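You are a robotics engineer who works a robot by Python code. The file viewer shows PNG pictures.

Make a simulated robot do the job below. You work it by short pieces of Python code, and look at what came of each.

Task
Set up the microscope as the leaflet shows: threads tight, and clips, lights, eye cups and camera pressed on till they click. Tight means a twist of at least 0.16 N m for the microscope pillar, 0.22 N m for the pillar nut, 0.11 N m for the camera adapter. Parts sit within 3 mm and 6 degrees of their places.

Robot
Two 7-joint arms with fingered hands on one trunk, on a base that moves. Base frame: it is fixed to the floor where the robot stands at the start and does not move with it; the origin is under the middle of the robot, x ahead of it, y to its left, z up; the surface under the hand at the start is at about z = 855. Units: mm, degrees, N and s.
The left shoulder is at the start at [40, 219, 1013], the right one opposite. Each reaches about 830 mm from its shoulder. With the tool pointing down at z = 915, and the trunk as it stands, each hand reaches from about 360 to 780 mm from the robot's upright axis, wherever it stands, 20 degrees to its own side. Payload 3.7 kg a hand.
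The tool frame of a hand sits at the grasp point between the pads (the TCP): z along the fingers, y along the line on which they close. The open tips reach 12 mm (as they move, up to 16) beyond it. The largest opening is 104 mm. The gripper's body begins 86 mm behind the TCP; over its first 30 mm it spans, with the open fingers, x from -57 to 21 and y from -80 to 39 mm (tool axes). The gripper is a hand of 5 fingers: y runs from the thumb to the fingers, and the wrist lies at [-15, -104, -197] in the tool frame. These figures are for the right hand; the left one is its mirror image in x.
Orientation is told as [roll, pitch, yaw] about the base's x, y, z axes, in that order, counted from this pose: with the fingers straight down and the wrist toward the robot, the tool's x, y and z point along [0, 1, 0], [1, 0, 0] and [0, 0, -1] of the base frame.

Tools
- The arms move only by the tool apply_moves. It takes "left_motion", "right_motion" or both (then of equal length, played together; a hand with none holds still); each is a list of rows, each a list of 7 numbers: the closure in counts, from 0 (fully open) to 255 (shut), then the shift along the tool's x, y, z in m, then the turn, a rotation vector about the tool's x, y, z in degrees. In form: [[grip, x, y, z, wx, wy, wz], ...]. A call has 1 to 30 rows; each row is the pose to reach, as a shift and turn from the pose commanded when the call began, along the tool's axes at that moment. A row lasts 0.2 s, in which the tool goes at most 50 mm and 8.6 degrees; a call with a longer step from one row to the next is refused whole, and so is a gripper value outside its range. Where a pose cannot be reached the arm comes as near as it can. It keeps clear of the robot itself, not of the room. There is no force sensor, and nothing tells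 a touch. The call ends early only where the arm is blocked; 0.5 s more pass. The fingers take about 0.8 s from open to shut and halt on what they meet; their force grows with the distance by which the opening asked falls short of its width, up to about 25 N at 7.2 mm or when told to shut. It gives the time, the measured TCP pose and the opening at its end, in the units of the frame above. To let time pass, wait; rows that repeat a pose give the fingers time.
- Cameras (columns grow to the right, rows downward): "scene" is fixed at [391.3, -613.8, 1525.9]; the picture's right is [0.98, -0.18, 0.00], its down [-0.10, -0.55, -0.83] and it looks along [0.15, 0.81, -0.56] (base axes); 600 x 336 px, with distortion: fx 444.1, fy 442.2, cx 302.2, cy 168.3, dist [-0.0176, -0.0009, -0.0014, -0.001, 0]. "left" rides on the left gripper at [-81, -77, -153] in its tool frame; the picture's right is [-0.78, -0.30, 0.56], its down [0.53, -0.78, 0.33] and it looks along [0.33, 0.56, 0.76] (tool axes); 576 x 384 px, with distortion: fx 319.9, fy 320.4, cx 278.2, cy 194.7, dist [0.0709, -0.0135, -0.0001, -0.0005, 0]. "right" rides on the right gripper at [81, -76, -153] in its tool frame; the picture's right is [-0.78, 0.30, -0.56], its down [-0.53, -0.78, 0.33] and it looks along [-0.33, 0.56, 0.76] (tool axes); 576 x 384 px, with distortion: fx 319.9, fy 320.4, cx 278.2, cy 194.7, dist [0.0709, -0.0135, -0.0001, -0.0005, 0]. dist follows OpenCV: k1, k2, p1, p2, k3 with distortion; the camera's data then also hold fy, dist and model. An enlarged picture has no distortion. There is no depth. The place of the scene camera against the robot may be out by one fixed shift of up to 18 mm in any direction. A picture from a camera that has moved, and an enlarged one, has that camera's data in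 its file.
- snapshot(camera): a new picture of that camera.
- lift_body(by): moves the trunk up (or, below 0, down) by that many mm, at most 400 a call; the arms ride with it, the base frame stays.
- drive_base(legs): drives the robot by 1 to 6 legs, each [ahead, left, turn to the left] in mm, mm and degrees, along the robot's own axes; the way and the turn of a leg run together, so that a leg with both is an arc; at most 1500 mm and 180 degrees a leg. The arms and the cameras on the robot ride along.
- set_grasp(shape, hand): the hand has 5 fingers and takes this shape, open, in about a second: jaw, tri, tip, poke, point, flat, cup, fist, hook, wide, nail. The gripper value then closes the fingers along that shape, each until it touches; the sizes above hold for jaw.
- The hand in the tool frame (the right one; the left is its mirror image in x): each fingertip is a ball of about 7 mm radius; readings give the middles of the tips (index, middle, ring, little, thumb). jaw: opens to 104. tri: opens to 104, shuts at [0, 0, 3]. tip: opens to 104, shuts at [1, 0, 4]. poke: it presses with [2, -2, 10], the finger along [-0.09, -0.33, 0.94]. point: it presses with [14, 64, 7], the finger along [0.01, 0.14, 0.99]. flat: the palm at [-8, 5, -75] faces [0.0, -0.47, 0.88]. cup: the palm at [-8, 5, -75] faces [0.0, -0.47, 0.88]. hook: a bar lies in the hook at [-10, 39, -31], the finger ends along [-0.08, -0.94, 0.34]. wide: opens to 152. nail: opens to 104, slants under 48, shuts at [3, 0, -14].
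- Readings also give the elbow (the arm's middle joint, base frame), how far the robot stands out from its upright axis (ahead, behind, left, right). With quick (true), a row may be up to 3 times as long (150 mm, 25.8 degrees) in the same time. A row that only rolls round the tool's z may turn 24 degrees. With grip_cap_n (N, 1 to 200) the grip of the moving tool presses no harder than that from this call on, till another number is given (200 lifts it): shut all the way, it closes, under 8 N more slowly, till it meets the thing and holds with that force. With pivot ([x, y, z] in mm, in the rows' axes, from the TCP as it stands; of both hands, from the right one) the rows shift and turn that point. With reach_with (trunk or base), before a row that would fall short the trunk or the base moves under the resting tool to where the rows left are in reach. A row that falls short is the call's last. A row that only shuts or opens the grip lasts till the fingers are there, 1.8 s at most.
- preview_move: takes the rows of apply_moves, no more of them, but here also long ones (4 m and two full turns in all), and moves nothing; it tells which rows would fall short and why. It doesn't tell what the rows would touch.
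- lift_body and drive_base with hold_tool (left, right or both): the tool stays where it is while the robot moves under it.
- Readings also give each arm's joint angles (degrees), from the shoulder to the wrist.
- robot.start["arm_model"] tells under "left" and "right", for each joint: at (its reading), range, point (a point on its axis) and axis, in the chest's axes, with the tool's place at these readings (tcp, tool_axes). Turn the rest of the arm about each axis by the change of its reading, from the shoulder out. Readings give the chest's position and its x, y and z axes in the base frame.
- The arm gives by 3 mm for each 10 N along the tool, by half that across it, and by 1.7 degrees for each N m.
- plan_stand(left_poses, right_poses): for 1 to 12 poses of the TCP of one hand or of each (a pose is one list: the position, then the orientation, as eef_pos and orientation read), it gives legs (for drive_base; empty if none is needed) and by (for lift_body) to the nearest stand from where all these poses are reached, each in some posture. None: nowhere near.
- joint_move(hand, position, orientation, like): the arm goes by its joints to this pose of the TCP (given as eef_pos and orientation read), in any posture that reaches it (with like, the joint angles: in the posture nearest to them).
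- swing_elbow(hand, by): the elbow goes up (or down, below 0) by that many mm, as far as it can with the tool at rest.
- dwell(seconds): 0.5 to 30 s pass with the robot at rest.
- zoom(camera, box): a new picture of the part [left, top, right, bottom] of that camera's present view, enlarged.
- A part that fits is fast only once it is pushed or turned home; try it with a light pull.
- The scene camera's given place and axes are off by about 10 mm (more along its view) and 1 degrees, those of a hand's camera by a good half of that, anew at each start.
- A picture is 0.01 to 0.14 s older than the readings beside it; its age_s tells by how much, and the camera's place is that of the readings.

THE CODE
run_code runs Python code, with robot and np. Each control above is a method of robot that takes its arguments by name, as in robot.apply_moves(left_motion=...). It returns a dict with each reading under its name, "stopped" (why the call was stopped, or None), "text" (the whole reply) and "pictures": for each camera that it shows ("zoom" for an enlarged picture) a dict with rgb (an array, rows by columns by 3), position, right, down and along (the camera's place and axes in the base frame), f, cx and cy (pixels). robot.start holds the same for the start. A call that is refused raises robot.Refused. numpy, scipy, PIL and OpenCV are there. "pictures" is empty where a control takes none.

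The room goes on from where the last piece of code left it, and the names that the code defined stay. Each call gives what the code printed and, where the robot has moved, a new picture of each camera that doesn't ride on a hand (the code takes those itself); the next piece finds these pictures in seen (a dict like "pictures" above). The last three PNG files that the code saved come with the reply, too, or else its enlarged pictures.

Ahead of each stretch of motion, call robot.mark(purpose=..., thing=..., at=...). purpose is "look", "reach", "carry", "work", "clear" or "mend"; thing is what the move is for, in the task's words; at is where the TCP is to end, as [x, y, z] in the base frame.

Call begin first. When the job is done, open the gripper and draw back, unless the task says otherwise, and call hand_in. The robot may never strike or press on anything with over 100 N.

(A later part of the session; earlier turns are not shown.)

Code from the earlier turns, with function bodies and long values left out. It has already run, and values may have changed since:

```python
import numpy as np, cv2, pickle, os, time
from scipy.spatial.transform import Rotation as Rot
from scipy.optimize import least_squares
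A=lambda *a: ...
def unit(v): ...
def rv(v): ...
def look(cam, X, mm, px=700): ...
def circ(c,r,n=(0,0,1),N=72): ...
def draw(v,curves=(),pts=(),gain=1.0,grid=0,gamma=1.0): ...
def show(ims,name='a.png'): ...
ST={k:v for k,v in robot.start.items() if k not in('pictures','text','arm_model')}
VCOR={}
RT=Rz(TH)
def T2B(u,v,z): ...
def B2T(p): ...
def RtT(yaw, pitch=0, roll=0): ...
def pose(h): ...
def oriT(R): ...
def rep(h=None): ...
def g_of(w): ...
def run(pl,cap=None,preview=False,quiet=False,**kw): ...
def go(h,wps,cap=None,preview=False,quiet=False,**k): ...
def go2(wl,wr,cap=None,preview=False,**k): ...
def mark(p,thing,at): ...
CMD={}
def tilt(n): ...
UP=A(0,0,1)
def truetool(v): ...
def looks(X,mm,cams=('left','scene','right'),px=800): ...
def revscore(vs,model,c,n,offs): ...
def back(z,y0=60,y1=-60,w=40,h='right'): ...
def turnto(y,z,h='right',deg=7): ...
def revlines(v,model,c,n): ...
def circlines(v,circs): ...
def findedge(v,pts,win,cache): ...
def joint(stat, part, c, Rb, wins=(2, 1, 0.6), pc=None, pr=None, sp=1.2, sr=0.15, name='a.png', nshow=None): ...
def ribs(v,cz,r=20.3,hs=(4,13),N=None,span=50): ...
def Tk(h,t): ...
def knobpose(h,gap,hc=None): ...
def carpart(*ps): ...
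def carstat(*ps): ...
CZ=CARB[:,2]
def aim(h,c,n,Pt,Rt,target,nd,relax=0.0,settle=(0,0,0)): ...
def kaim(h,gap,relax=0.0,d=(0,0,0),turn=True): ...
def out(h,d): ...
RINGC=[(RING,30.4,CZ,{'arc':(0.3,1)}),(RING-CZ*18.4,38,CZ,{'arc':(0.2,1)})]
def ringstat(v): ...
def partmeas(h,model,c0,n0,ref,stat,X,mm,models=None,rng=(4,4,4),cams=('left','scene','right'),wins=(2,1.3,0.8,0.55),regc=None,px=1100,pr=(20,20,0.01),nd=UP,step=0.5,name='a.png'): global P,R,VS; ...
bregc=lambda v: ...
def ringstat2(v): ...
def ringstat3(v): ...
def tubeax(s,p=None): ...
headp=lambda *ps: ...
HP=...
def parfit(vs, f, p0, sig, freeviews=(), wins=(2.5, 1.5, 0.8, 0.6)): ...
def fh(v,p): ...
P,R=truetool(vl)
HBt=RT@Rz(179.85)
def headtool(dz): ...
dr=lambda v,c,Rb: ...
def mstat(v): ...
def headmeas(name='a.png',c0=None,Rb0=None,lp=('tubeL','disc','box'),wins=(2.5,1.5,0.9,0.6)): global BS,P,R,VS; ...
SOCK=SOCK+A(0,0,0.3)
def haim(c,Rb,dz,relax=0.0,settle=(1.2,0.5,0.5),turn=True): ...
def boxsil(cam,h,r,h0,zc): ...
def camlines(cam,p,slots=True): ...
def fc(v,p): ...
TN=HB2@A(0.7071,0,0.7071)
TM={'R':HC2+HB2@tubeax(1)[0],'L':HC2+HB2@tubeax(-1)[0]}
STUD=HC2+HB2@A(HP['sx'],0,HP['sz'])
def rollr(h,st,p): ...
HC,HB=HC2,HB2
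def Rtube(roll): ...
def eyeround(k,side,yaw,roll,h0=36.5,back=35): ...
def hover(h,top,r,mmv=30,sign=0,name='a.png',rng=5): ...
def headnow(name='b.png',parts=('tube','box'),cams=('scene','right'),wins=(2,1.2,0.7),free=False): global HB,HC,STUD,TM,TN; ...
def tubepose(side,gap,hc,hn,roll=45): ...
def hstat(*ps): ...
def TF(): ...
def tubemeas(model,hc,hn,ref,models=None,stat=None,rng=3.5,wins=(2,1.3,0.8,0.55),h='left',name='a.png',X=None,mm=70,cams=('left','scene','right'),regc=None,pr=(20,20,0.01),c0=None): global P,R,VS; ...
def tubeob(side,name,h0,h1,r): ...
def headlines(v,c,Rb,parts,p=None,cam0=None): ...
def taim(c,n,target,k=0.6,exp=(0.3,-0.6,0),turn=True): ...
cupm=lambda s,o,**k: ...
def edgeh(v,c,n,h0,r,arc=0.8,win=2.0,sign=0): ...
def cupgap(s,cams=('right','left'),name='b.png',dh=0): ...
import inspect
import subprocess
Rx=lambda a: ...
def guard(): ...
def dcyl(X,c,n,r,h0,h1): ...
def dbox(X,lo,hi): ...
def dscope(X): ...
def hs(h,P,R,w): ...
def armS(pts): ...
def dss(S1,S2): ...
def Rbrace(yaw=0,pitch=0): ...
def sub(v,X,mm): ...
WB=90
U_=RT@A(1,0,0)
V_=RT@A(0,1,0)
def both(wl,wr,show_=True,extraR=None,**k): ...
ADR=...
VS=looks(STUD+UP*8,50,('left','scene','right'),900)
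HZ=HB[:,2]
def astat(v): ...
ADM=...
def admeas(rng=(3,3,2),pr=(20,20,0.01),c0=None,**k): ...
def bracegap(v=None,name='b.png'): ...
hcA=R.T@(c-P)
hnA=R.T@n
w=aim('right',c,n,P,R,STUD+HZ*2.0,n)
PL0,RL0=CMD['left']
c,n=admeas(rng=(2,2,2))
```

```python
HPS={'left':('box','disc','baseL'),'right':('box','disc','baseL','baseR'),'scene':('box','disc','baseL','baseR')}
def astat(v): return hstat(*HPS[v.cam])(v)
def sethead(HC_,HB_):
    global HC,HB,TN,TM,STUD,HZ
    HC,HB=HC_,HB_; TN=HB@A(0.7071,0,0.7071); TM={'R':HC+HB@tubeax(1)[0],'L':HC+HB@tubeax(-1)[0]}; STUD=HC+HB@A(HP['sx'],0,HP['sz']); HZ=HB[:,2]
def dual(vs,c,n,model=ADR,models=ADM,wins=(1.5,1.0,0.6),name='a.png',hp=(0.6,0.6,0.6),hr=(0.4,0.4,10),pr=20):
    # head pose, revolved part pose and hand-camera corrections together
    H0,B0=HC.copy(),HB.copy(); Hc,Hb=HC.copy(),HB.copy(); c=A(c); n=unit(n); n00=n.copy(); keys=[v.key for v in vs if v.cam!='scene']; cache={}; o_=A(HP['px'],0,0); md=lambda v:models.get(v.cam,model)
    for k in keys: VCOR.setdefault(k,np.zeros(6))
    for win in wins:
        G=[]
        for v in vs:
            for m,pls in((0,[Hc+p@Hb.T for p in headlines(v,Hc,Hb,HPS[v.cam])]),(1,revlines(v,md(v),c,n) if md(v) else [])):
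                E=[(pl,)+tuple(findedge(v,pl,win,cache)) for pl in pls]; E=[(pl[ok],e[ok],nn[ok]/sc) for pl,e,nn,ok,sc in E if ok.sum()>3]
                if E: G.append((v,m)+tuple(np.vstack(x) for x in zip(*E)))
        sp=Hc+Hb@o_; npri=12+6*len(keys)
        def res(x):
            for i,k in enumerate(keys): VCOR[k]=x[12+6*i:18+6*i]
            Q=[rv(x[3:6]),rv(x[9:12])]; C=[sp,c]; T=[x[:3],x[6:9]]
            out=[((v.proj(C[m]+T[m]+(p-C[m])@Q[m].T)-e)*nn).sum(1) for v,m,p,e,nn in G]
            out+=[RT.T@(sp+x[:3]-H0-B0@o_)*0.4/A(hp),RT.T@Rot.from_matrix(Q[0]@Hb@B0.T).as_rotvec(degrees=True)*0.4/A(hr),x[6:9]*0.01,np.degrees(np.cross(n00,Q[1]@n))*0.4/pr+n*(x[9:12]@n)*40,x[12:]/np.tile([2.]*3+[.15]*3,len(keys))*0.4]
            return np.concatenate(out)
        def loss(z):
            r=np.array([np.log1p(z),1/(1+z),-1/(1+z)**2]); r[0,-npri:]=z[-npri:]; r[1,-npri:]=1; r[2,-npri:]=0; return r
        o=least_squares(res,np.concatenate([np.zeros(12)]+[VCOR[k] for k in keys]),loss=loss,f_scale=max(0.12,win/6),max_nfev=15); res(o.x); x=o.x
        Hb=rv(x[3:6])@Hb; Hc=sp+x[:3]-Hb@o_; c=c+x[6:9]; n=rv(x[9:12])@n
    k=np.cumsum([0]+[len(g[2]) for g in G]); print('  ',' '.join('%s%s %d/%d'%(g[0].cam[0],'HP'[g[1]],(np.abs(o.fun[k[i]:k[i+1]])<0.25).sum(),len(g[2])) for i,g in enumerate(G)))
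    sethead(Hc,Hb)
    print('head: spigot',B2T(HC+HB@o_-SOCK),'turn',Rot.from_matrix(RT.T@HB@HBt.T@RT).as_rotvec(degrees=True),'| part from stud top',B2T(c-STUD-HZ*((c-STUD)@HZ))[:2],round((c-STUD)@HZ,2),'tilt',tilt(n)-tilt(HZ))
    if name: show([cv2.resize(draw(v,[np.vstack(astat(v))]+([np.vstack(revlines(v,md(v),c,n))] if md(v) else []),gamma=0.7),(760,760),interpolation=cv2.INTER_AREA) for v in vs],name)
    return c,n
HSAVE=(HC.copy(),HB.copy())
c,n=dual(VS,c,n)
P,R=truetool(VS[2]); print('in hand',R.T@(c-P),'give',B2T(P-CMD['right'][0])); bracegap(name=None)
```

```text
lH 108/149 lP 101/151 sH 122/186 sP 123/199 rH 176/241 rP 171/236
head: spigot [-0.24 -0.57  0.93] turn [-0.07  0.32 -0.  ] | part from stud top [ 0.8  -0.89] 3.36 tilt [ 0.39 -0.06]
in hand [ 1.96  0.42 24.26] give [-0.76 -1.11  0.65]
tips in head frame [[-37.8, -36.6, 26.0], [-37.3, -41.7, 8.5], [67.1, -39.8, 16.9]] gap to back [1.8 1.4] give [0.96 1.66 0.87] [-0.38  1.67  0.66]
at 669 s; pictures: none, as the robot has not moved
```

```python
hcA=R.T@(c-P); hnA=R.T@n
w1=aim('right',c,n,P,R,STUD+HZ*2.2,n); w2=aim('right',c,n,P,R,STUD-HZ*3.5,n)
PL0,RL0=CMD['left']
mark('carry','camera adapter',w2[0])
go2([(PL0-U_*0.6,RL0,g_of(WB))],[w1,(w1[0]-HZ*1.2,w1[1]),w2],base='cmd',mm=1.5,blend=0.5)
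def adnow(dz=None,name='a.png',rng=(1.5,1.5,3),**k):
    global VS,P,R,cAd,nAd
    VS=looks(STUD+UP*2,58,('left','scene','right'),1100); Pm,Rm=pose('right')
    c0=STUD+HZ*(((Pm+Rm@hcA-STUD)@HZ) if dz is None else dz)
    offs=np.array(np.meshgrid(*[np.arange(-r,r+.01,0.5) for r in rng])).reshape(3,-1).T@RT.T
    for v in VS:
        if v.cam!='scene' and v.key not in VCOR: joint([(v,astat)],[],A(0,0,0.),np.eye(3),wins=(1.5,1.5,0.8),sp=2.0,name=None) if False else None
    c0=c0+offs[sum(revscore([v],ADM.get(v.cam,ADR),c0,HZ,offs) for v in VS).argmax()]
    cAd,nAd=dual(VS,c0,HZ,wins=(2,1.5,1.0,0.6),name=name,**k); P,R=truetool(VS[2])
    print('in hand',R.T@(cAd-P),'give',B2T(P-CMD['right'][0]),B2T(Pm-CMD['right'][0])); bracegap(name=None); return cAd,nAd
c,n=adnow()
```

```text
left T [ 660.68 -399.76 1067.8 ] [-75.    -0.2    0.15] w 90.7 q [ 53.  22. -58.  98.  40. -31.  97.] elb [ 396.   33. 1026.] t 670.3
   off from aim (table axes) [ 0.18  1.58 -1.24] [ 0.   -0.2   0.15]
right T [ 685.06 -441.58 1125.7 ] [-0.3  -0.3  74.95] w 19.9 q [ 88.  32. -58.  66. 100. -88. -39.] elb [ 429. -665. 1195.] t 670.3
   off from aim (table axes) [-0.62  0.75  5.07] [ 0.21 -0.37 -0.05]
   lH 99/149 lP 115/161 sH 107/185 sP 138/202 rH 189/249 rP 167/241
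head: spigot [-0.27 -0.49  0.85] turn [0.02 0.27 0.08] | part from stud top [-1.29  1.23] 1.48 tilt [-0.86  0.89]
in hand [ 1.63  0.11 23.9 ] give [-2.41  0.48  5.22] [-0.62  0.75  5.07]
tips in head frame [[-36.6, -36.1, 24.3], [-36.2, -41.2, 6.8], [68.2, -39.4, 15.2]] gap to back [0.6 0.2] give [ 0.32  1.31 -0.87] [ 0.18  1.58 -1.24]
at 670 s; pictures: scene
```

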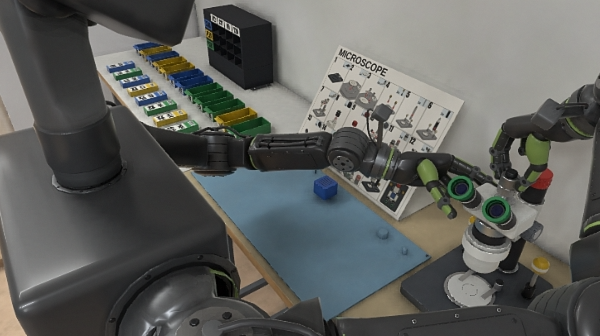

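View /workdir/runs/start0/a.png

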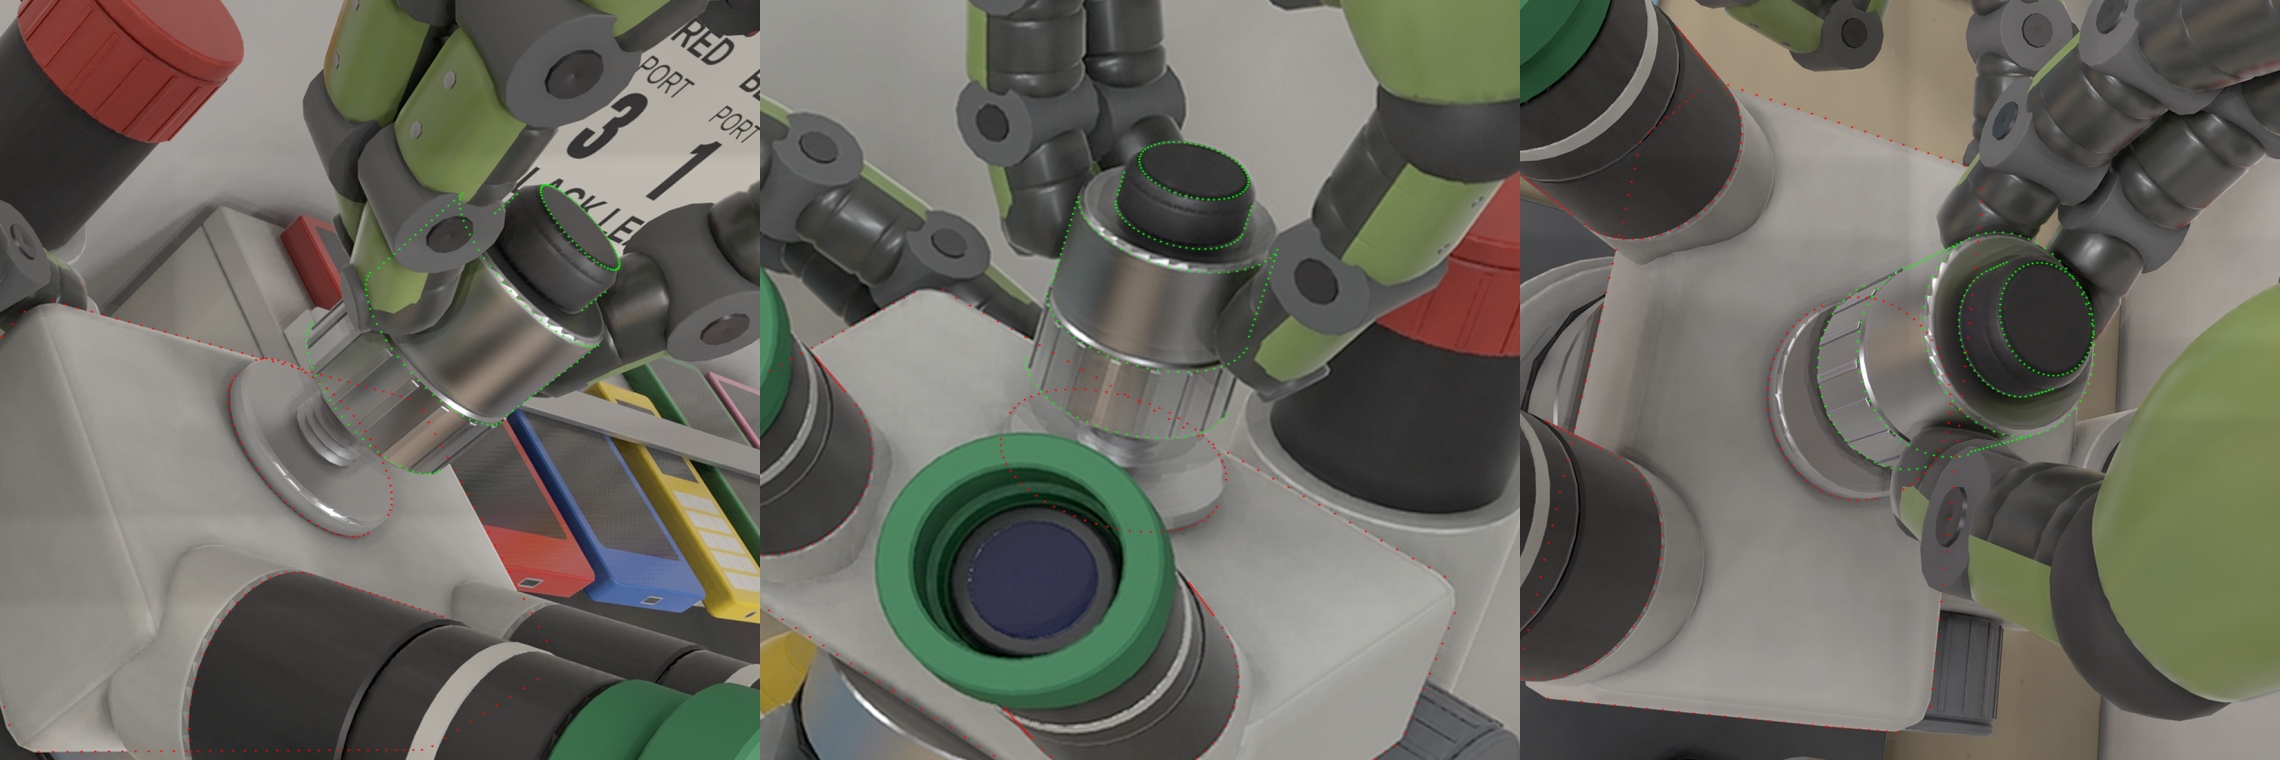

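```python
Pc_,Rc_=CMD['right']
t1=Pc_+UP*3.5; t2=t1+RT@A(1.25,-1.2,0)
mark('mend','camera adapter',t2)
go('right',[(t1,Rc_),(t2,Rc_)],base='cmd',mm=1.8,blend=0.3)
c,n=adnow()
```

```text
right T [ 686.59 -443.5  1126.7 ] [-0.1  -0.3  74.95] w 19.9 q [ 88.  32. -58.  66. 100. -89. -39.] elb [ 431. -662. 1197.] t 671.4
   off from aim (table axes) [-0.34  0.02  2.57] [ 0.26 -0.17 -0.05]
   lH 110/153 lP 112/163 sH 115/193 sP 136/201 rH 185/244 rP 173/238
head: spigot [-0.23 -0.56  0.9 ] turn [-0.05  0.27  0.06] | part from stud top [ 0.04 -0.64] 0.94 tilt [ 0.32 -0.19]
in hand [ 1.76  0.44 24.14] give [-2.16 -0.51  1.45] [-0.34  0.02  2.57]
tips in head frame [[-36.7, -36.5, 23.5], [-36.4, -41.6, 6.8], [68.1, -39.7, 15.2]] gap to back [0.7 0.4] give [ 0.52  1.59 -0.85] [ 0.31  1.63 -1.04]
at 671 s; pictures: scene
```

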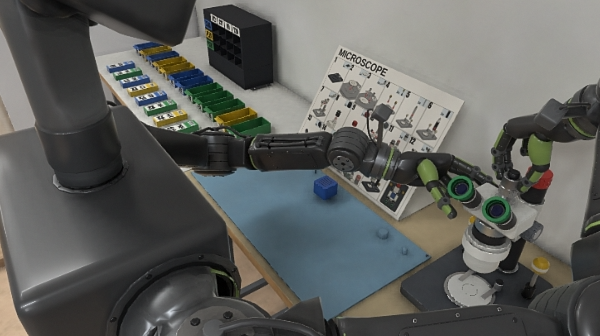

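```python
Pc_,Rc_=CMD['right']
t1=Pc_+RT@A(0,0.45,-0.2); t2=t1-UP*2.0
mark('carry','camera adapter',t2)
go('right',[(t1,Rc_),(t2,Rc_)],base='cmd',mm=1.0,blend=0.2)
c,n=adnow()
```

```text
right T [ 687.17 -442.01 1123.3 ] [-0.1  -0.2  74.95] w 19.9 q [ 88.  32. -58.  66.  99. -88. -39.] elb [ 430. -663. 1196.] t 672.5
   off from aim (table axes) [0.24 1.07 1.37] [ 0.17 -0.15 -0.05]
   lH 97/146 lP 109/162 sH 116/189 sP 133/201 rH 180/235 rP 170/238
head: spigot [-0.31 -0.55  0.88] turn [-0.05  0.32  0.11] | part from stud top [ 0.25 -0.2 ] -1.31 tilt [ 0.33 -0.27]
in hand [ 1.79  0.45 24.12] give [-1.99 -0.53  1.35] [0.24 1.07 1.37]
tips in head frame [[-37.6, -36.9, 24.0], [-36.4, -41.4, 6.7], [68.0, -39.6, 15.0]] gap to back [1.6 0.4] give [ 0.47  1.47 -1.06] [ 0.4   1.58 -1.24]
at 672 s; pictures: scene
```

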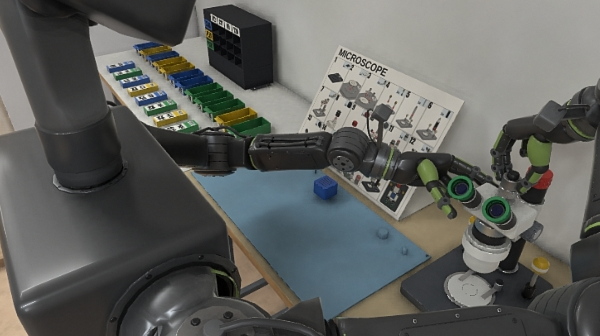

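```python
Pc_,Rc_=CMD['right']
t2=Pc_-UP*4.0
mark('carry','camera adapter',t2)
go('right',[(t2,Rc_)],base='cmd',mm=1.4)
c,n=adnow()
```

```text
right T [ 687.38 -442.98 1119.8 ] [-0.1  -0.2  74.85] w 19.9 q [ 87.  32. -58.  66.  99. -88. -39.] elb [ 432. -663. 1194.] t 673.7
   off from aim (table axes) [0.45 0.09 1.87] [ 0.17 -0.15 -0.15]
   lH 110/144 lP 116/164 sH 113/191 sP 128/200 rH 182/243 rP 169/240
head: spigot [-0.31 -0.54  0.96] turn [ 0.07  0.3  -0.02] | part from stud top [0.33 0.29] -4.21 tilt [ 0.33 -0.19]
in hand [ 1.8   0.49 24.05] give [-1.93 -0.2   2.47] [0.45 0.09 1.87]
tips in head frame [[-37.7, -36.8, 23.9], [-36.5, -41.3, 6.5], [67.9, -39.3, 14.8]] gap to back [1.7 0.5] give [ 0.62  1.23 -1.03] [ 0.4   1.58 -1.24]
at 674 s; pictures: scene
```

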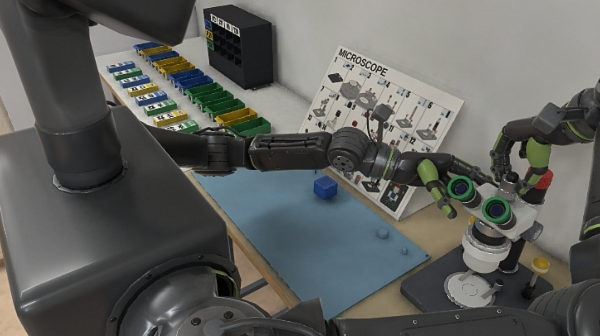

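```python
hcA=A(1.8,0.5,24.1)
DG={75:A(0,0.),10:A(0,0.),-60:A(0,0.)}
AXA=CMD['right'][0]+RtT(75)@A(1.8,0.5,0); print(B2T(AXA))
def spos(y,z):
    ks=sorted(DG); d=[np.interp(y,ks,[DG[k][i] for k in ks]) for i in(0,1)]
    return A(AXA[0],AXA[1],z)-RtT(y)@A(1.8,0.5,0)+RT@A(d[0],d[1],0)
DG[10]=A(-0.6,-0.4); DG[-60]=A(-1.2,-0.6)
zc=CMD['right'][0][2]
mark('work','camera adapter',spos(10,zc-0.4))
turnto(10,zc-0.4)
c,n=adnow()
```

```text
[ 685.32 -442.12 1117.93]
   lH 116/148 lP 99/175 sH 120/192 sP 97/155 rH 158/209 rP 164/238
head: spigot [-0.49 -0.23  1.08] turn [ 0.08  0.28 -0.17] | part from stud top [0.13 0.06] -5.15 tilt [-0.69  0.28]
in hand [ 1.98  0.09 24.19] give [-1.28  0.19  2.19] [-0.36 -0.76  3.17]
tips in head frame [[-36.4, -36.5, 23.8], [-36.0, -41.3, 6.9], [68.4, -39.1, 15.2]] gap to back [ 0.4 -0. ] give [ 0.03  1.49 -0.54] [ 0.32  1.18 -1.14]
at 676 s; pictures: scene
```

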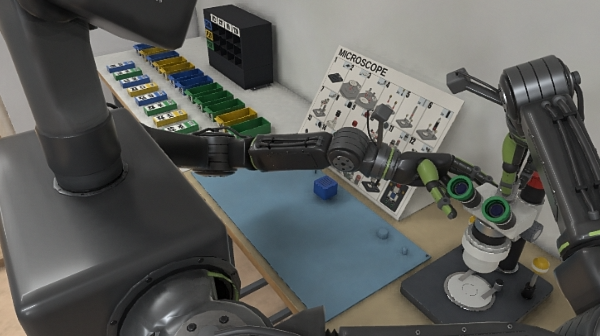

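```python
zc=CMD['right'][0][2]
mark('work','camera adapter',spos(-60,zc))
turnto(-60,zc-0.1)
c,n=adnow(); rep('right')
```

```text
lH 97/146 lP 67/116 sH 59/110 sP 43/95 rH 136/179 rP 164/242
head: spigot [-0.55  0.12  1.32] turn [ 0.41  0.69 -0.4 ] | part from stud top [-0.16  0.1 ] -5.07 tilt [0.37 0.32]
in hand [ 1.29 -0.11 24.88] give [-0.37  0.47  3.21] [-0.92  1.32  2.67]
tips in head frame [[-36.8, -36.5, 23.5], [-35.9, -41.1, 5.6], [68.5, -38.3, 13.4]] gap to back [ 0.8 -0.1] give [ 0.11  1.34 -1.54] [-0.02  2.11 -1.44]
right T [ 681.4  -441.87 1120.1 ] [ -0.1   -0.2  -60.15] w 19.1 q [ 108.   19.  -95.   78.   72. -111.  110.] elb [ 441. -596. 1287.] t 679.1
at 679 s; pictures: scene
```

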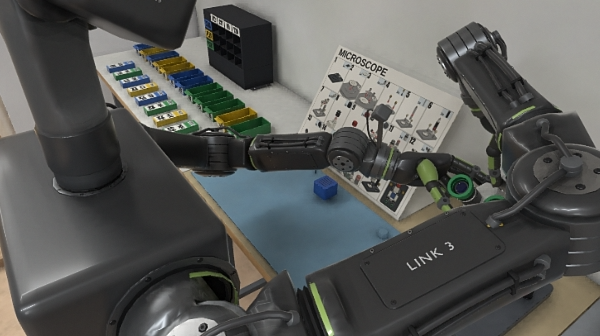

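View /workdir/runs/start0/a.png

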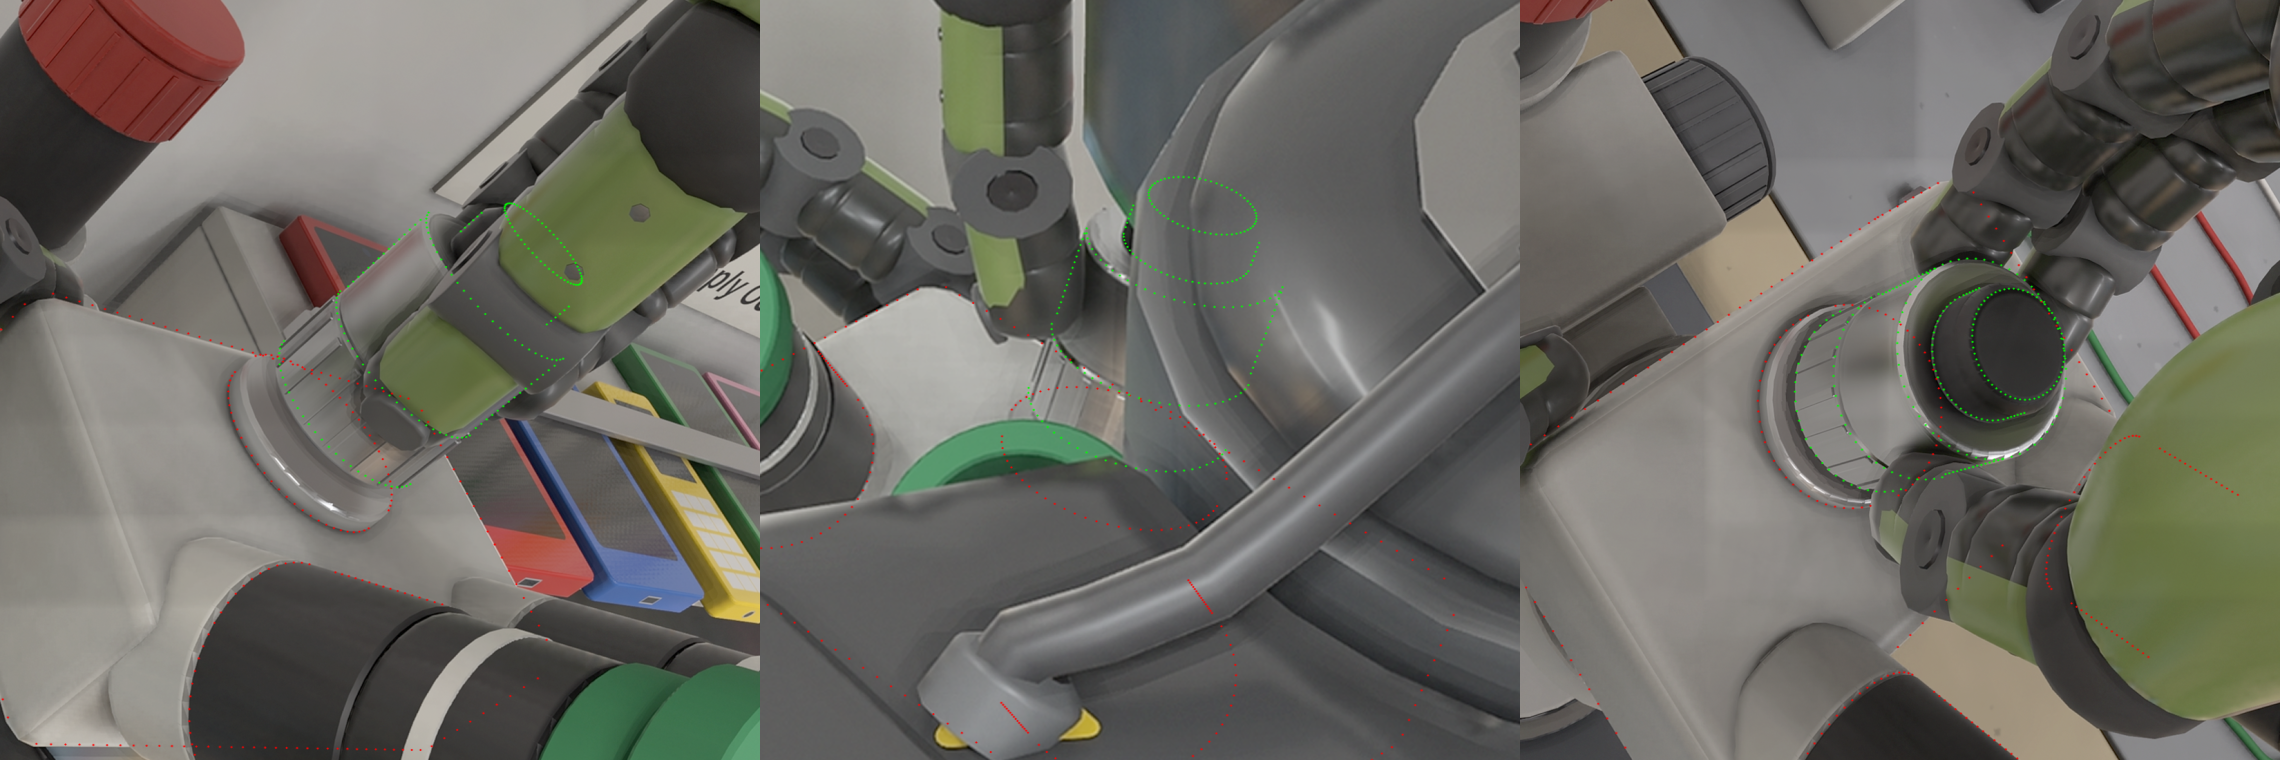

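```python
zc=1118.4
mark('work','camera adapter',spos(75,zc))
back(zc,75,-60,42)
rep('right'); print(B2T(pose('right')[0]-CMD['right'][0]))
c,n=adnow(dz=-5.3,hp=(2,2,2),hr=(1,1,10))
```

```text
right T [ 686.53 -441.26 1120.2 ] [ 0.1  -0.3  75.05] w 40.8 q [ 96.  34. -76.  65. 112. -80. -42.] elb [ 420. -673. 1229.] t 682.9
[-0.41  1.81  1.8 ]
   lH 101/147 lP 116/184 sH 123/195 sP 140/208 rH 191/241 rP 183/238
head: spigot [-0.39  0.1   0.94] turn [0.04 0.31 0.03] | part from stud top [0.05 0.24] -5.6 tilt [-0.88 -0.48]
in hand [ 2.79  0.24 24.5 ] give [-1.25  0.4   1.04] [-0.41  1.81  1.8 ]
tips in head frame [[-37.4, -35.9, 24.6], [-36.4, -40.7, 6.8], [68.0, -38.8, 15.0]] gap to back [1.4 0.4] give [ 0.45  1.31 -0.84] [ 0.27  1.31 -1.24]
at 683 s; pictures: scene
```

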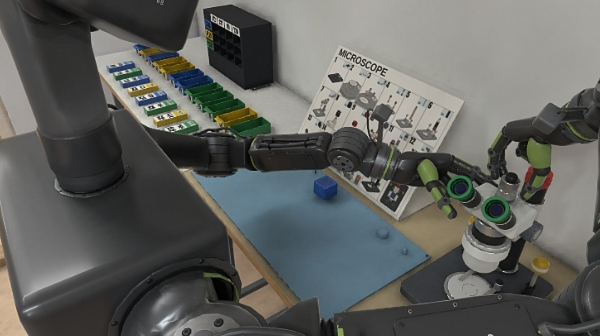

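```python
HX=A(0.7,0.5,0)
def spos(y,z):
    ks=sorted(DG); d=[np.interp(y,ks,[DG[k][i] for k in ks]) for i in(0,1)]
    return A(AXA[0],AXA[1],z)-RtT(y)@HX+RT@A(d[0],d[1],0)
def cyc(z,dz,cap,y0=75,y1=-60,w=42,back=True):
    h='right'; b=CMD[h]; ps=[(spos(y0,z),RtT(y0),255)] if np.linalg.norm(spos(y0,z)-b[0])<0.05 else [(b[0],b[1],255)]
    tot=y0-y1; n=int(np.ceil((tot-9)/8.45)); ys=np.r_[y0-np.linspace(4.5,tot-4.5,n+1),y1]
    ps+=[(spos(y,z+dz*(y-y0)/(y1-y0)),RtT(y),255) for y in ys]
    if back:
        Pe=ps[-1][0]; g=g_of(w); ps.append((Pe,RtT(y1),g)); k=int(np.ceil((tot-16)/21)); m=spos((y0+y1)/2,z+dz); ps.append((m,RtT(y1+8),g))
        ps+=[(m,RtT(y),g) for y in np.linspace(y1+8,y0-8,k+1)[1:]]; ps.append((spos(y0,z+dz),RtT(y0),g))
    r=run({h:(b,ps)},cap=cap,quiet=True); print(ST['t'],len(ps),'give',B2T(pose(h)[0]-CMD[h][0]),round(oriT(pose(h)[1])[2],2),r.get('stopped'))
mark('work','camera adapter',spos(75,zc-0.7))
cyc(zc,-0.7,10); zc-=0.7
c,n=adnow(dz=-6.3)
```

```text
690.2 27 give [-0.51  1.62  2.  ] 75.25 None
   lH 107/147 lP 113/167 sH 125/200 sP 132/199 rH 194/246 rP 186/243
head: spigot [-0.19  0.06  1.01] turn [0.1  0.35 2.66] | part from stud top [0.05 0.26] -6.12 tilt [-0.86 -0.4 ]
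in hand [ 1.23  0.93 23.98] give [-1.56  0.21  0.74] [-0.51  1.62  2.  ]
tips in head frame [[-37.5, -34.6, 23.8], [-37.7, -38.4, 6.5], [66.7, -41.5, 14.8]] gap to back [1.5 1.7] give [ 0.14  1.01 -0.99] [-0.72  1.55 -0.34]
at 691 s; pictures: scene
```

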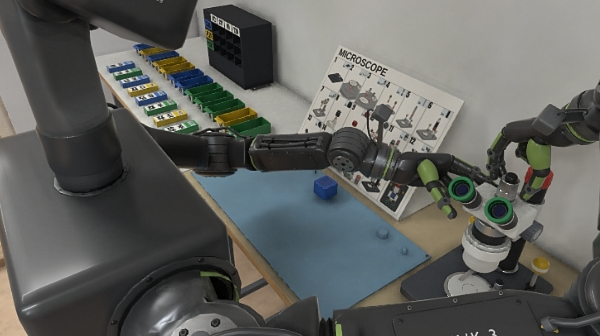

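```python
AXA=AXA-V_*0.8
mark('work','camera adapter',spos(75,zc-1.1))
for i in range(2):
    cyc(zc,-0.56,10); zc-=0.56
c,n=adnow(dz=-7.3)
```

```text
698.4 27 give [-0.21  1.4   1.56] 75.35 None
706.3 27 give [-1.87  1.4   2.02] 75.35 None
   lH 100/143 lP 111/177 sH 117/199 sP 140/203 rH 189/252 rP 185/242
head: spigot [-0.06 -0.73  0.7 ] turn [0.08 0.29 0.98] | part from stud top [0.07 0.23] -7.38 tilt [-1.   -0.49]
in hand [ 0.63  0.3  24.61] give [-1.94  0.69  0.94] [-1.87  1.4   2.02]
tips in head frame [[-36.8, -35.5, 24.1], [-36.6, -40.5, 6.8], [67.8, -40.6, 15.2]] gap to back [0.8 0.6] give [ 0.27  1.13 -0.98] [-0.72  1.55 -0.44]
at 706 s; pictures: scene
```

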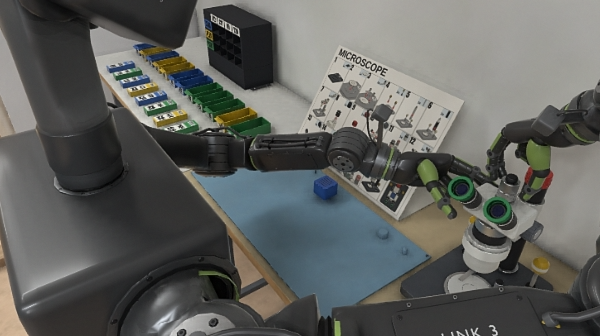

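```python
mark('work','camera adapter',spos(75,zc-2.5))
for i in range(4):
    cyc(zc,-0.62,10); zc-=0.62
c,n=adnow(dz=-9.9)
```

```text
713.6 27 give [-1.45  1.1   2.14] 75.25 None
721.1 27 give [-0.39  1.49  2.46] 75.15 None
728.8 27 give [0.04 0.51 0.68] 75.25 None
736.3 27 give [-0.19  0.73  0.7 ] 75.15 None
   lH 110/155 lP 108/166 sH 122/194 sP 147/204 rH 197/243 rP 188/246
head: spigot [-0.06 -0.38  0.73] turn [0.07 0.32 2.69] | part from stud top [0.09 0.3 ] -9.85 tilt [-0.94 -0.61]
in hand [ 0.74  1.82 24.25] give [-2.26 -0.01  0.61] [-0.19  0.73  0.7 ]
tips in head frame [[-37.2, -33.9, 24.7], [-37.1, -39.0, 7.4], [67.2, -42.1, 15.7]] gap to back [1.2 1.2] give [-0.34  1.14 -0.42] [-0.71  1.33 -0.44]
at 736 s; pictures: scene
```

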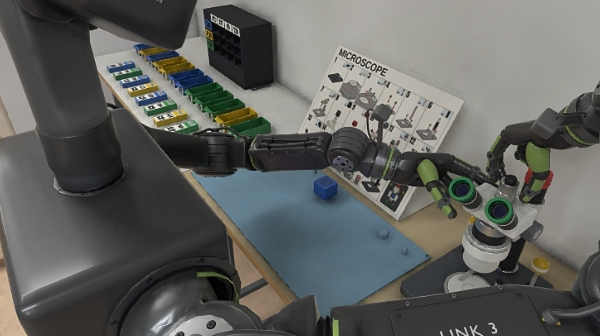

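```python
def adribs(N=None,name=None):
    out=[]; ims=[]
    for cam in('right','left'):
        v=look(cam,cAd+HZ*5,24,900); out.append(ribs(v,cAd,r=14.5,hs=(2.5,10.5),N=N,span=45)); ims.append(draw(v,gamma=0.7))
    print('ribs',out)
    if name: show(ims,name)
adribs(name='b.png')
mark('work','camera adapter',spos(75,zc-0.6))
cyc(zc,-0.62,10); zc-=0.62
c,n=adnow(dz=-10.5,name=None); adribs(name='c.png')
```

```text
ribs [(18, np.float64(0.27), np.float64(10.8)), (18, np.float64(0.21), np.float64(3.0))]
743.6 27 give [-0.55  0.68  1.22] 75.25 None
   lH 100/137 lP 119/163 sH 118/184 sP 132/199 rH 185/248 rP 193/247
head: spigot [-0.66  0.94  0.77] turn [0.09 0.35 5.26] | part from stud top [0.11 0.36] -10.06 tilt [-0.99 -0.52]
in hand [ 1.89  3.05 24.55] give [-2.05  0.46  1.35] [-0.55  0.68  1.22]
tips in head frame [[-39.8, -30.6, 24.6], [-40.3, -35.4, 6.8], [63.8, -43.3, 15.0]] gap to back [3.8 4.3] give [ 0.65  1.01 -1.02] [-0.81  1.59 -0.24]
ribs [(18, np.float64(0.32), np.float64(4.7)), (18, np.float64(0.24), np.float64(17.3))]
at 744 s; pictures: scene, b.png, c.png
```

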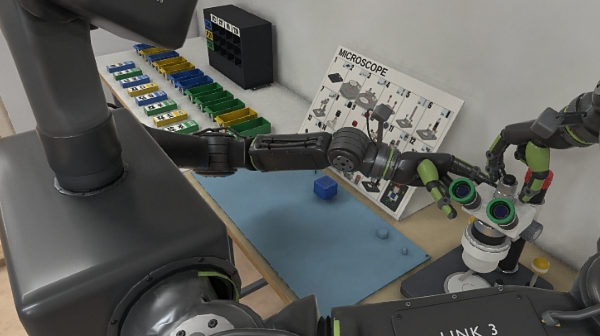

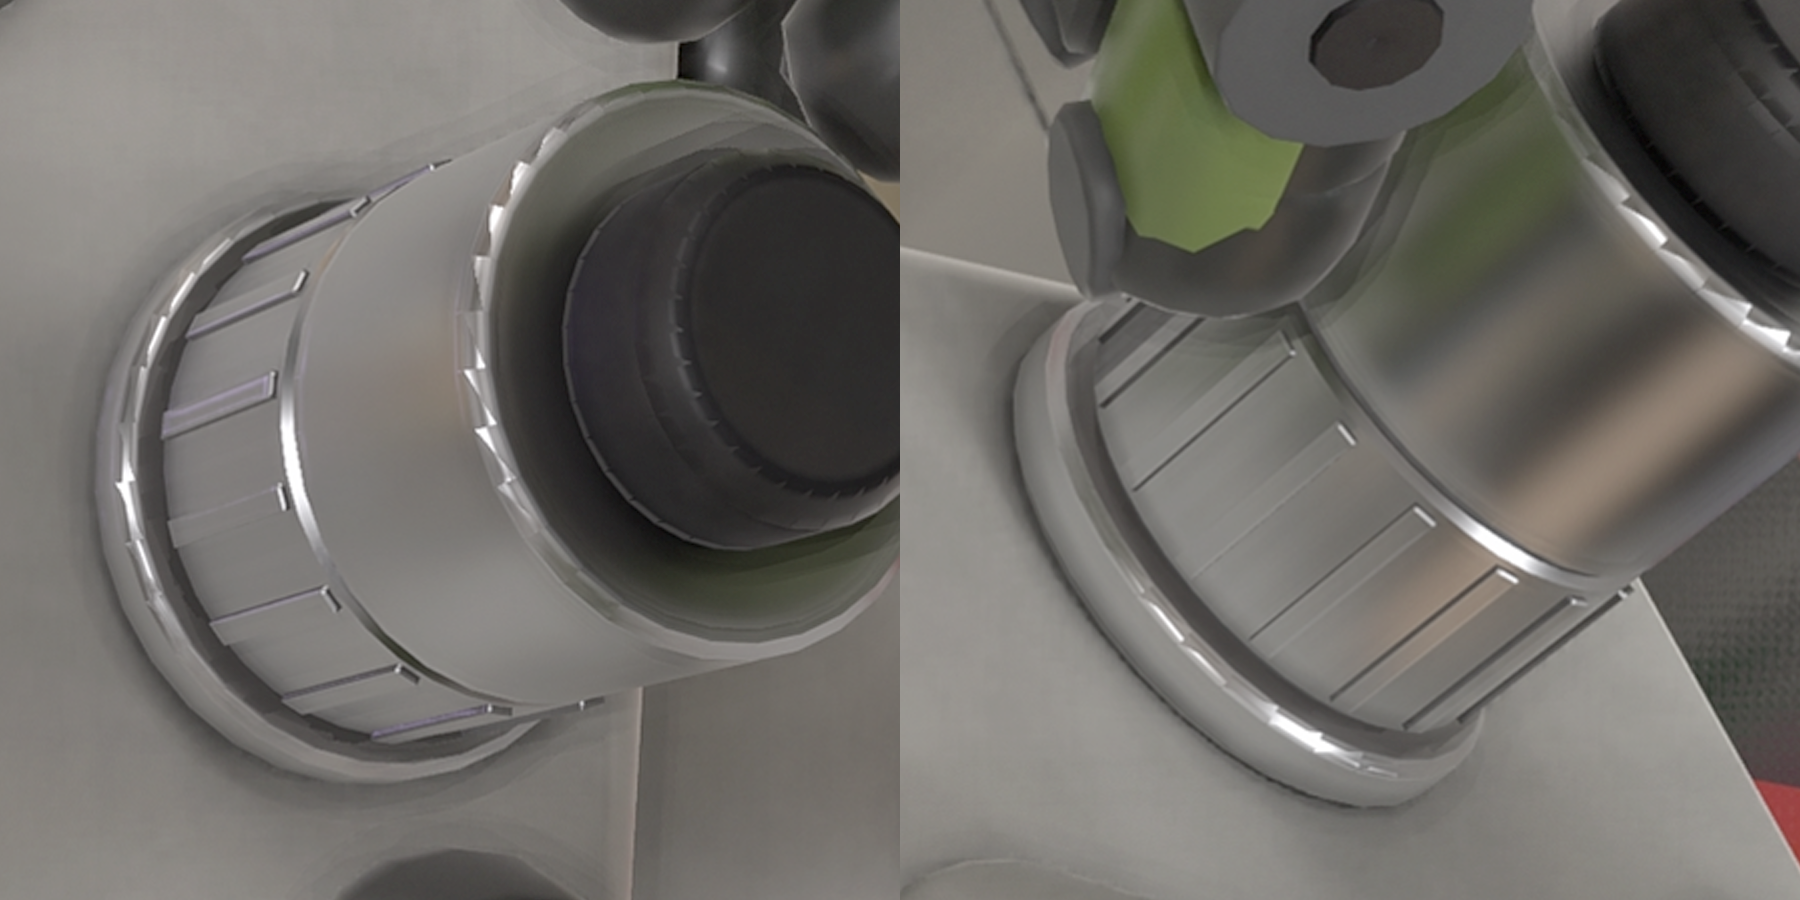

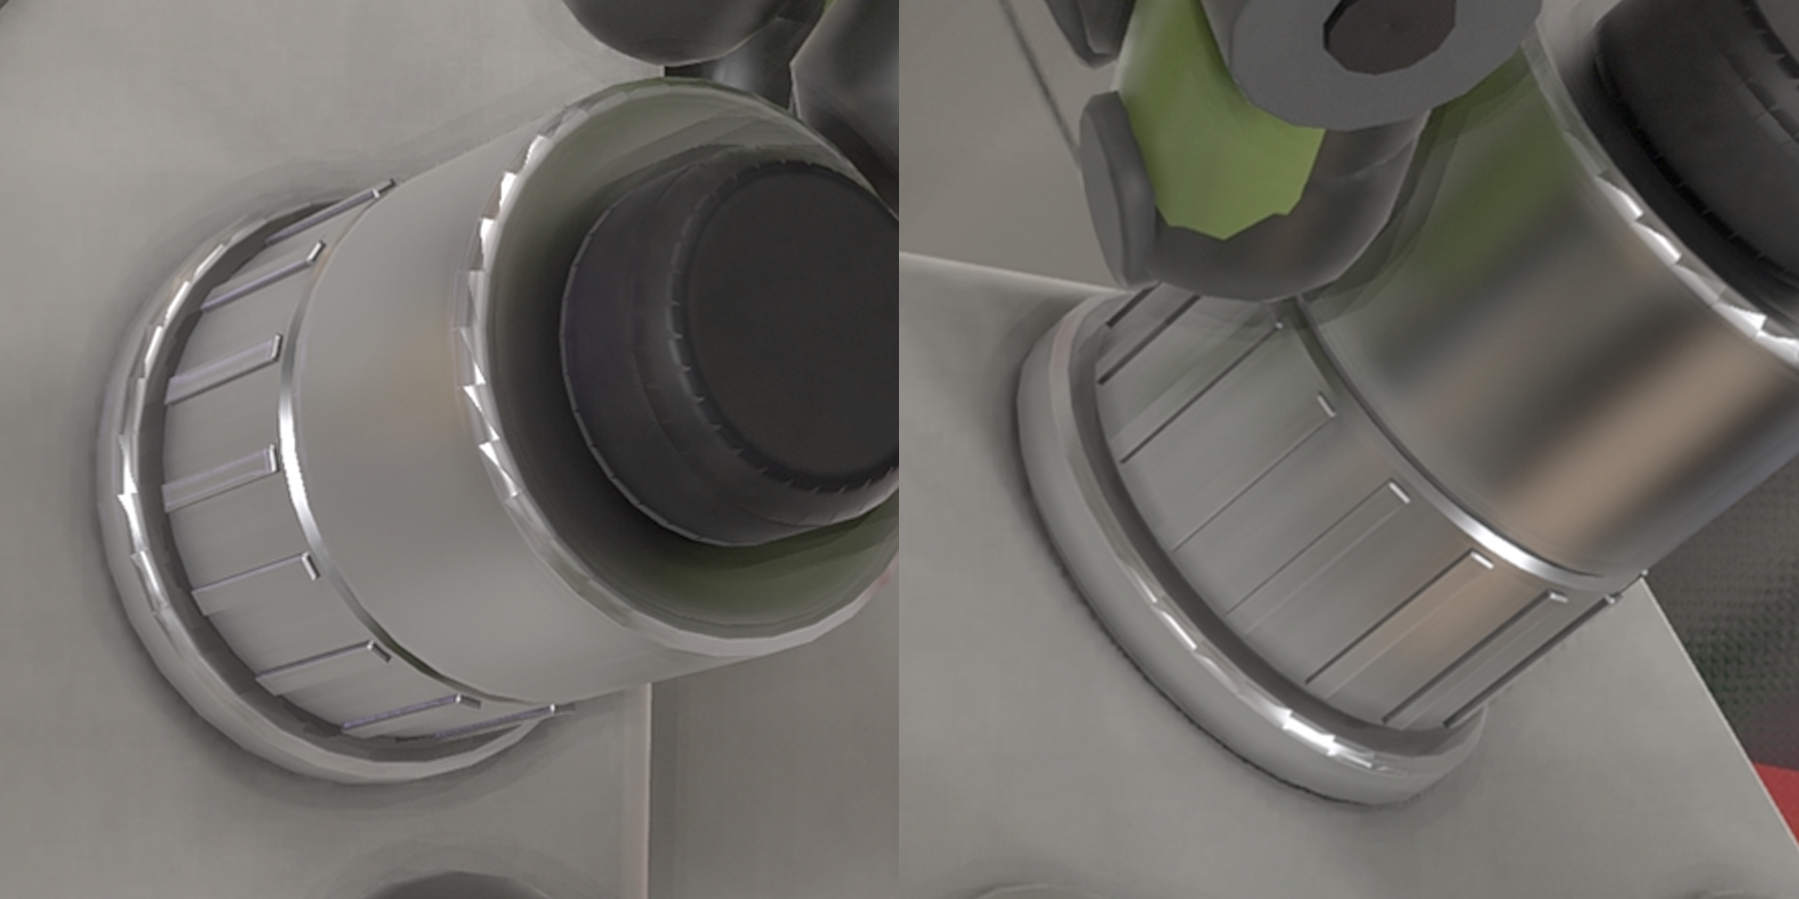

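```python
mark('work','camera adapter',spos(50,zc))
cyc(zc,-0.05,16,y0=75,y1=50,back=False)
c,n=adnow(dz=-10.1); adribs(N=18,name='c.png'); rep('right'); print(ST['right_fingertips'],ST['left_fingertips'],ST['left_grip_width'])
```

```text
745.9 5 give [ 1.31 -0.48  0.77] 50.05 None
   lH 78/125 lP 134/184 sH 95/158 sP 120/190 rH 65/159 rP 167/228
head: spigot [-0.95  1.42  0.93] turn [-0.26 -0.04  3.06] | part from stud top [-0.26  0.69] -10.0 tilt [-0.58  0.65]
in hand [ 5.94  2.53 22.93] give [-0.44 -0.85  0.1 ] [ 1.31 -0.48  0.77]
tips in head frame [[-38.9, -30.9, 24.4], [-39.2, -36.1, 5.9], [65.1, -39.8, 14.9]] gap to back [2.9 3.2] give [ 0.63  0.4  -1.61] [-0.44  1.2  -1.54]
ribs [(18, np.float64(0.29), np.float64(17.6)), (18, np.float64(0.25), np.float64(12.5))]
right T [ 686.62 -444.39 1114.2 ] [-0.3   0.   50.05] w 21.1 q [107.  41. -94.  81. 108. -62. -11.] elb [ 390. -701. 1268.] t 745.9
[[8.8, 21.6, 2.9], [-9.8, 10.8, 2.2], [-25.0, -6.4, -63.8], [-36.0, -6.5, -69.2], [-0.5, -13.7, 2.3]] [[-9.8, 51.5, 4.0], [9.4, 51.4, 3.9], [24.6, -7.8, -54.8], [37.3, -8.5, -61.5], [-0.3, -52.9, 2.8]] 90.4
at 746 s; pictures: scene, c.png
```

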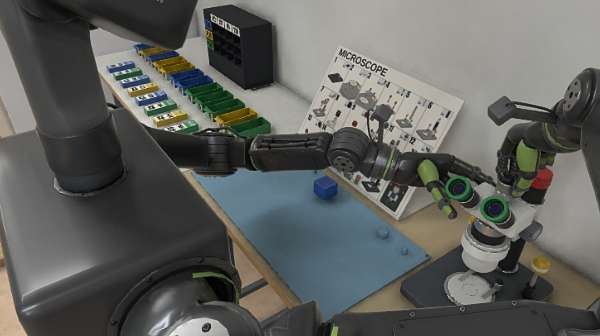

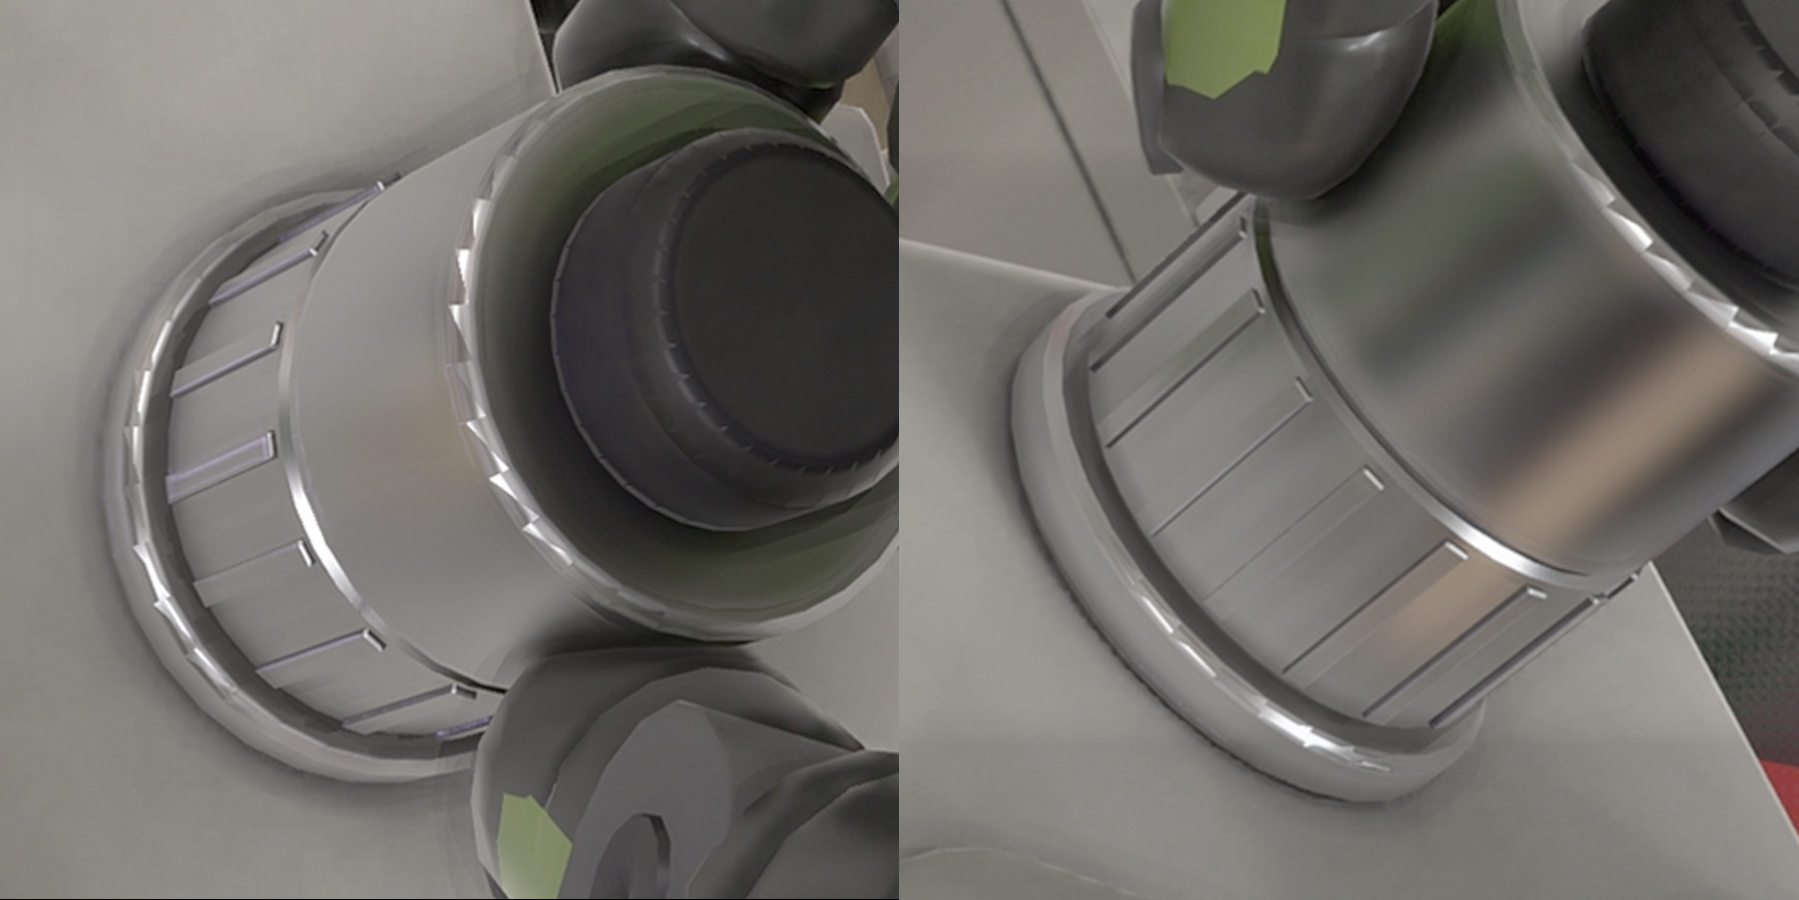

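```python
c,n=dual(VS,cAd,HZ,wins=(3.5,3,2,1.5,1.0,0.6),hp=(3,3,1),hr=(0.5,0.5,20)); cAd,nAd=c,n
P,R=truetool(VS[2]); print('in hand',R.T@(c-P),'give',B2T(P-CMD['right'][0])); bracegap(name=None); print({v.cam:VCOR.get(v.key) for v in VS})
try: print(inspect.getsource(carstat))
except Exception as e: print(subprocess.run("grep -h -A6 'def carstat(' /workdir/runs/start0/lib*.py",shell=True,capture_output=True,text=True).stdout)
vs_=look('scene',T2B(700,-442,1000),150,1300); show([draw(vs_,astat(vs_)+mstat(vs_)+circlines(vs_,[RINGC[1]]),gamma=0.7)],'b.png')
```

```text
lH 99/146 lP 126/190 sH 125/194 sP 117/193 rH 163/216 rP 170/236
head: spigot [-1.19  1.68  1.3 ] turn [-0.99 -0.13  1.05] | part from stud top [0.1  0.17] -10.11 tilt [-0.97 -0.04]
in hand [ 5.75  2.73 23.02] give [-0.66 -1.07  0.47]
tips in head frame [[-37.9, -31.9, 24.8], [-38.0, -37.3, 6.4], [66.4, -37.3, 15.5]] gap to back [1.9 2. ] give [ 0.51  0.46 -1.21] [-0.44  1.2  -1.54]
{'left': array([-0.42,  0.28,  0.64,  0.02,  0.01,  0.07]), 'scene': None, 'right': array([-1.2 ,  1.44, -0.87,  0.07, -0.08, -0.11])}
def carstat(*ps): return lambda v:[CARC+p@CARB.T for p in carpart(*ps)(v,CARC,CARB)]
at 746 s; pictures: b.png
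```

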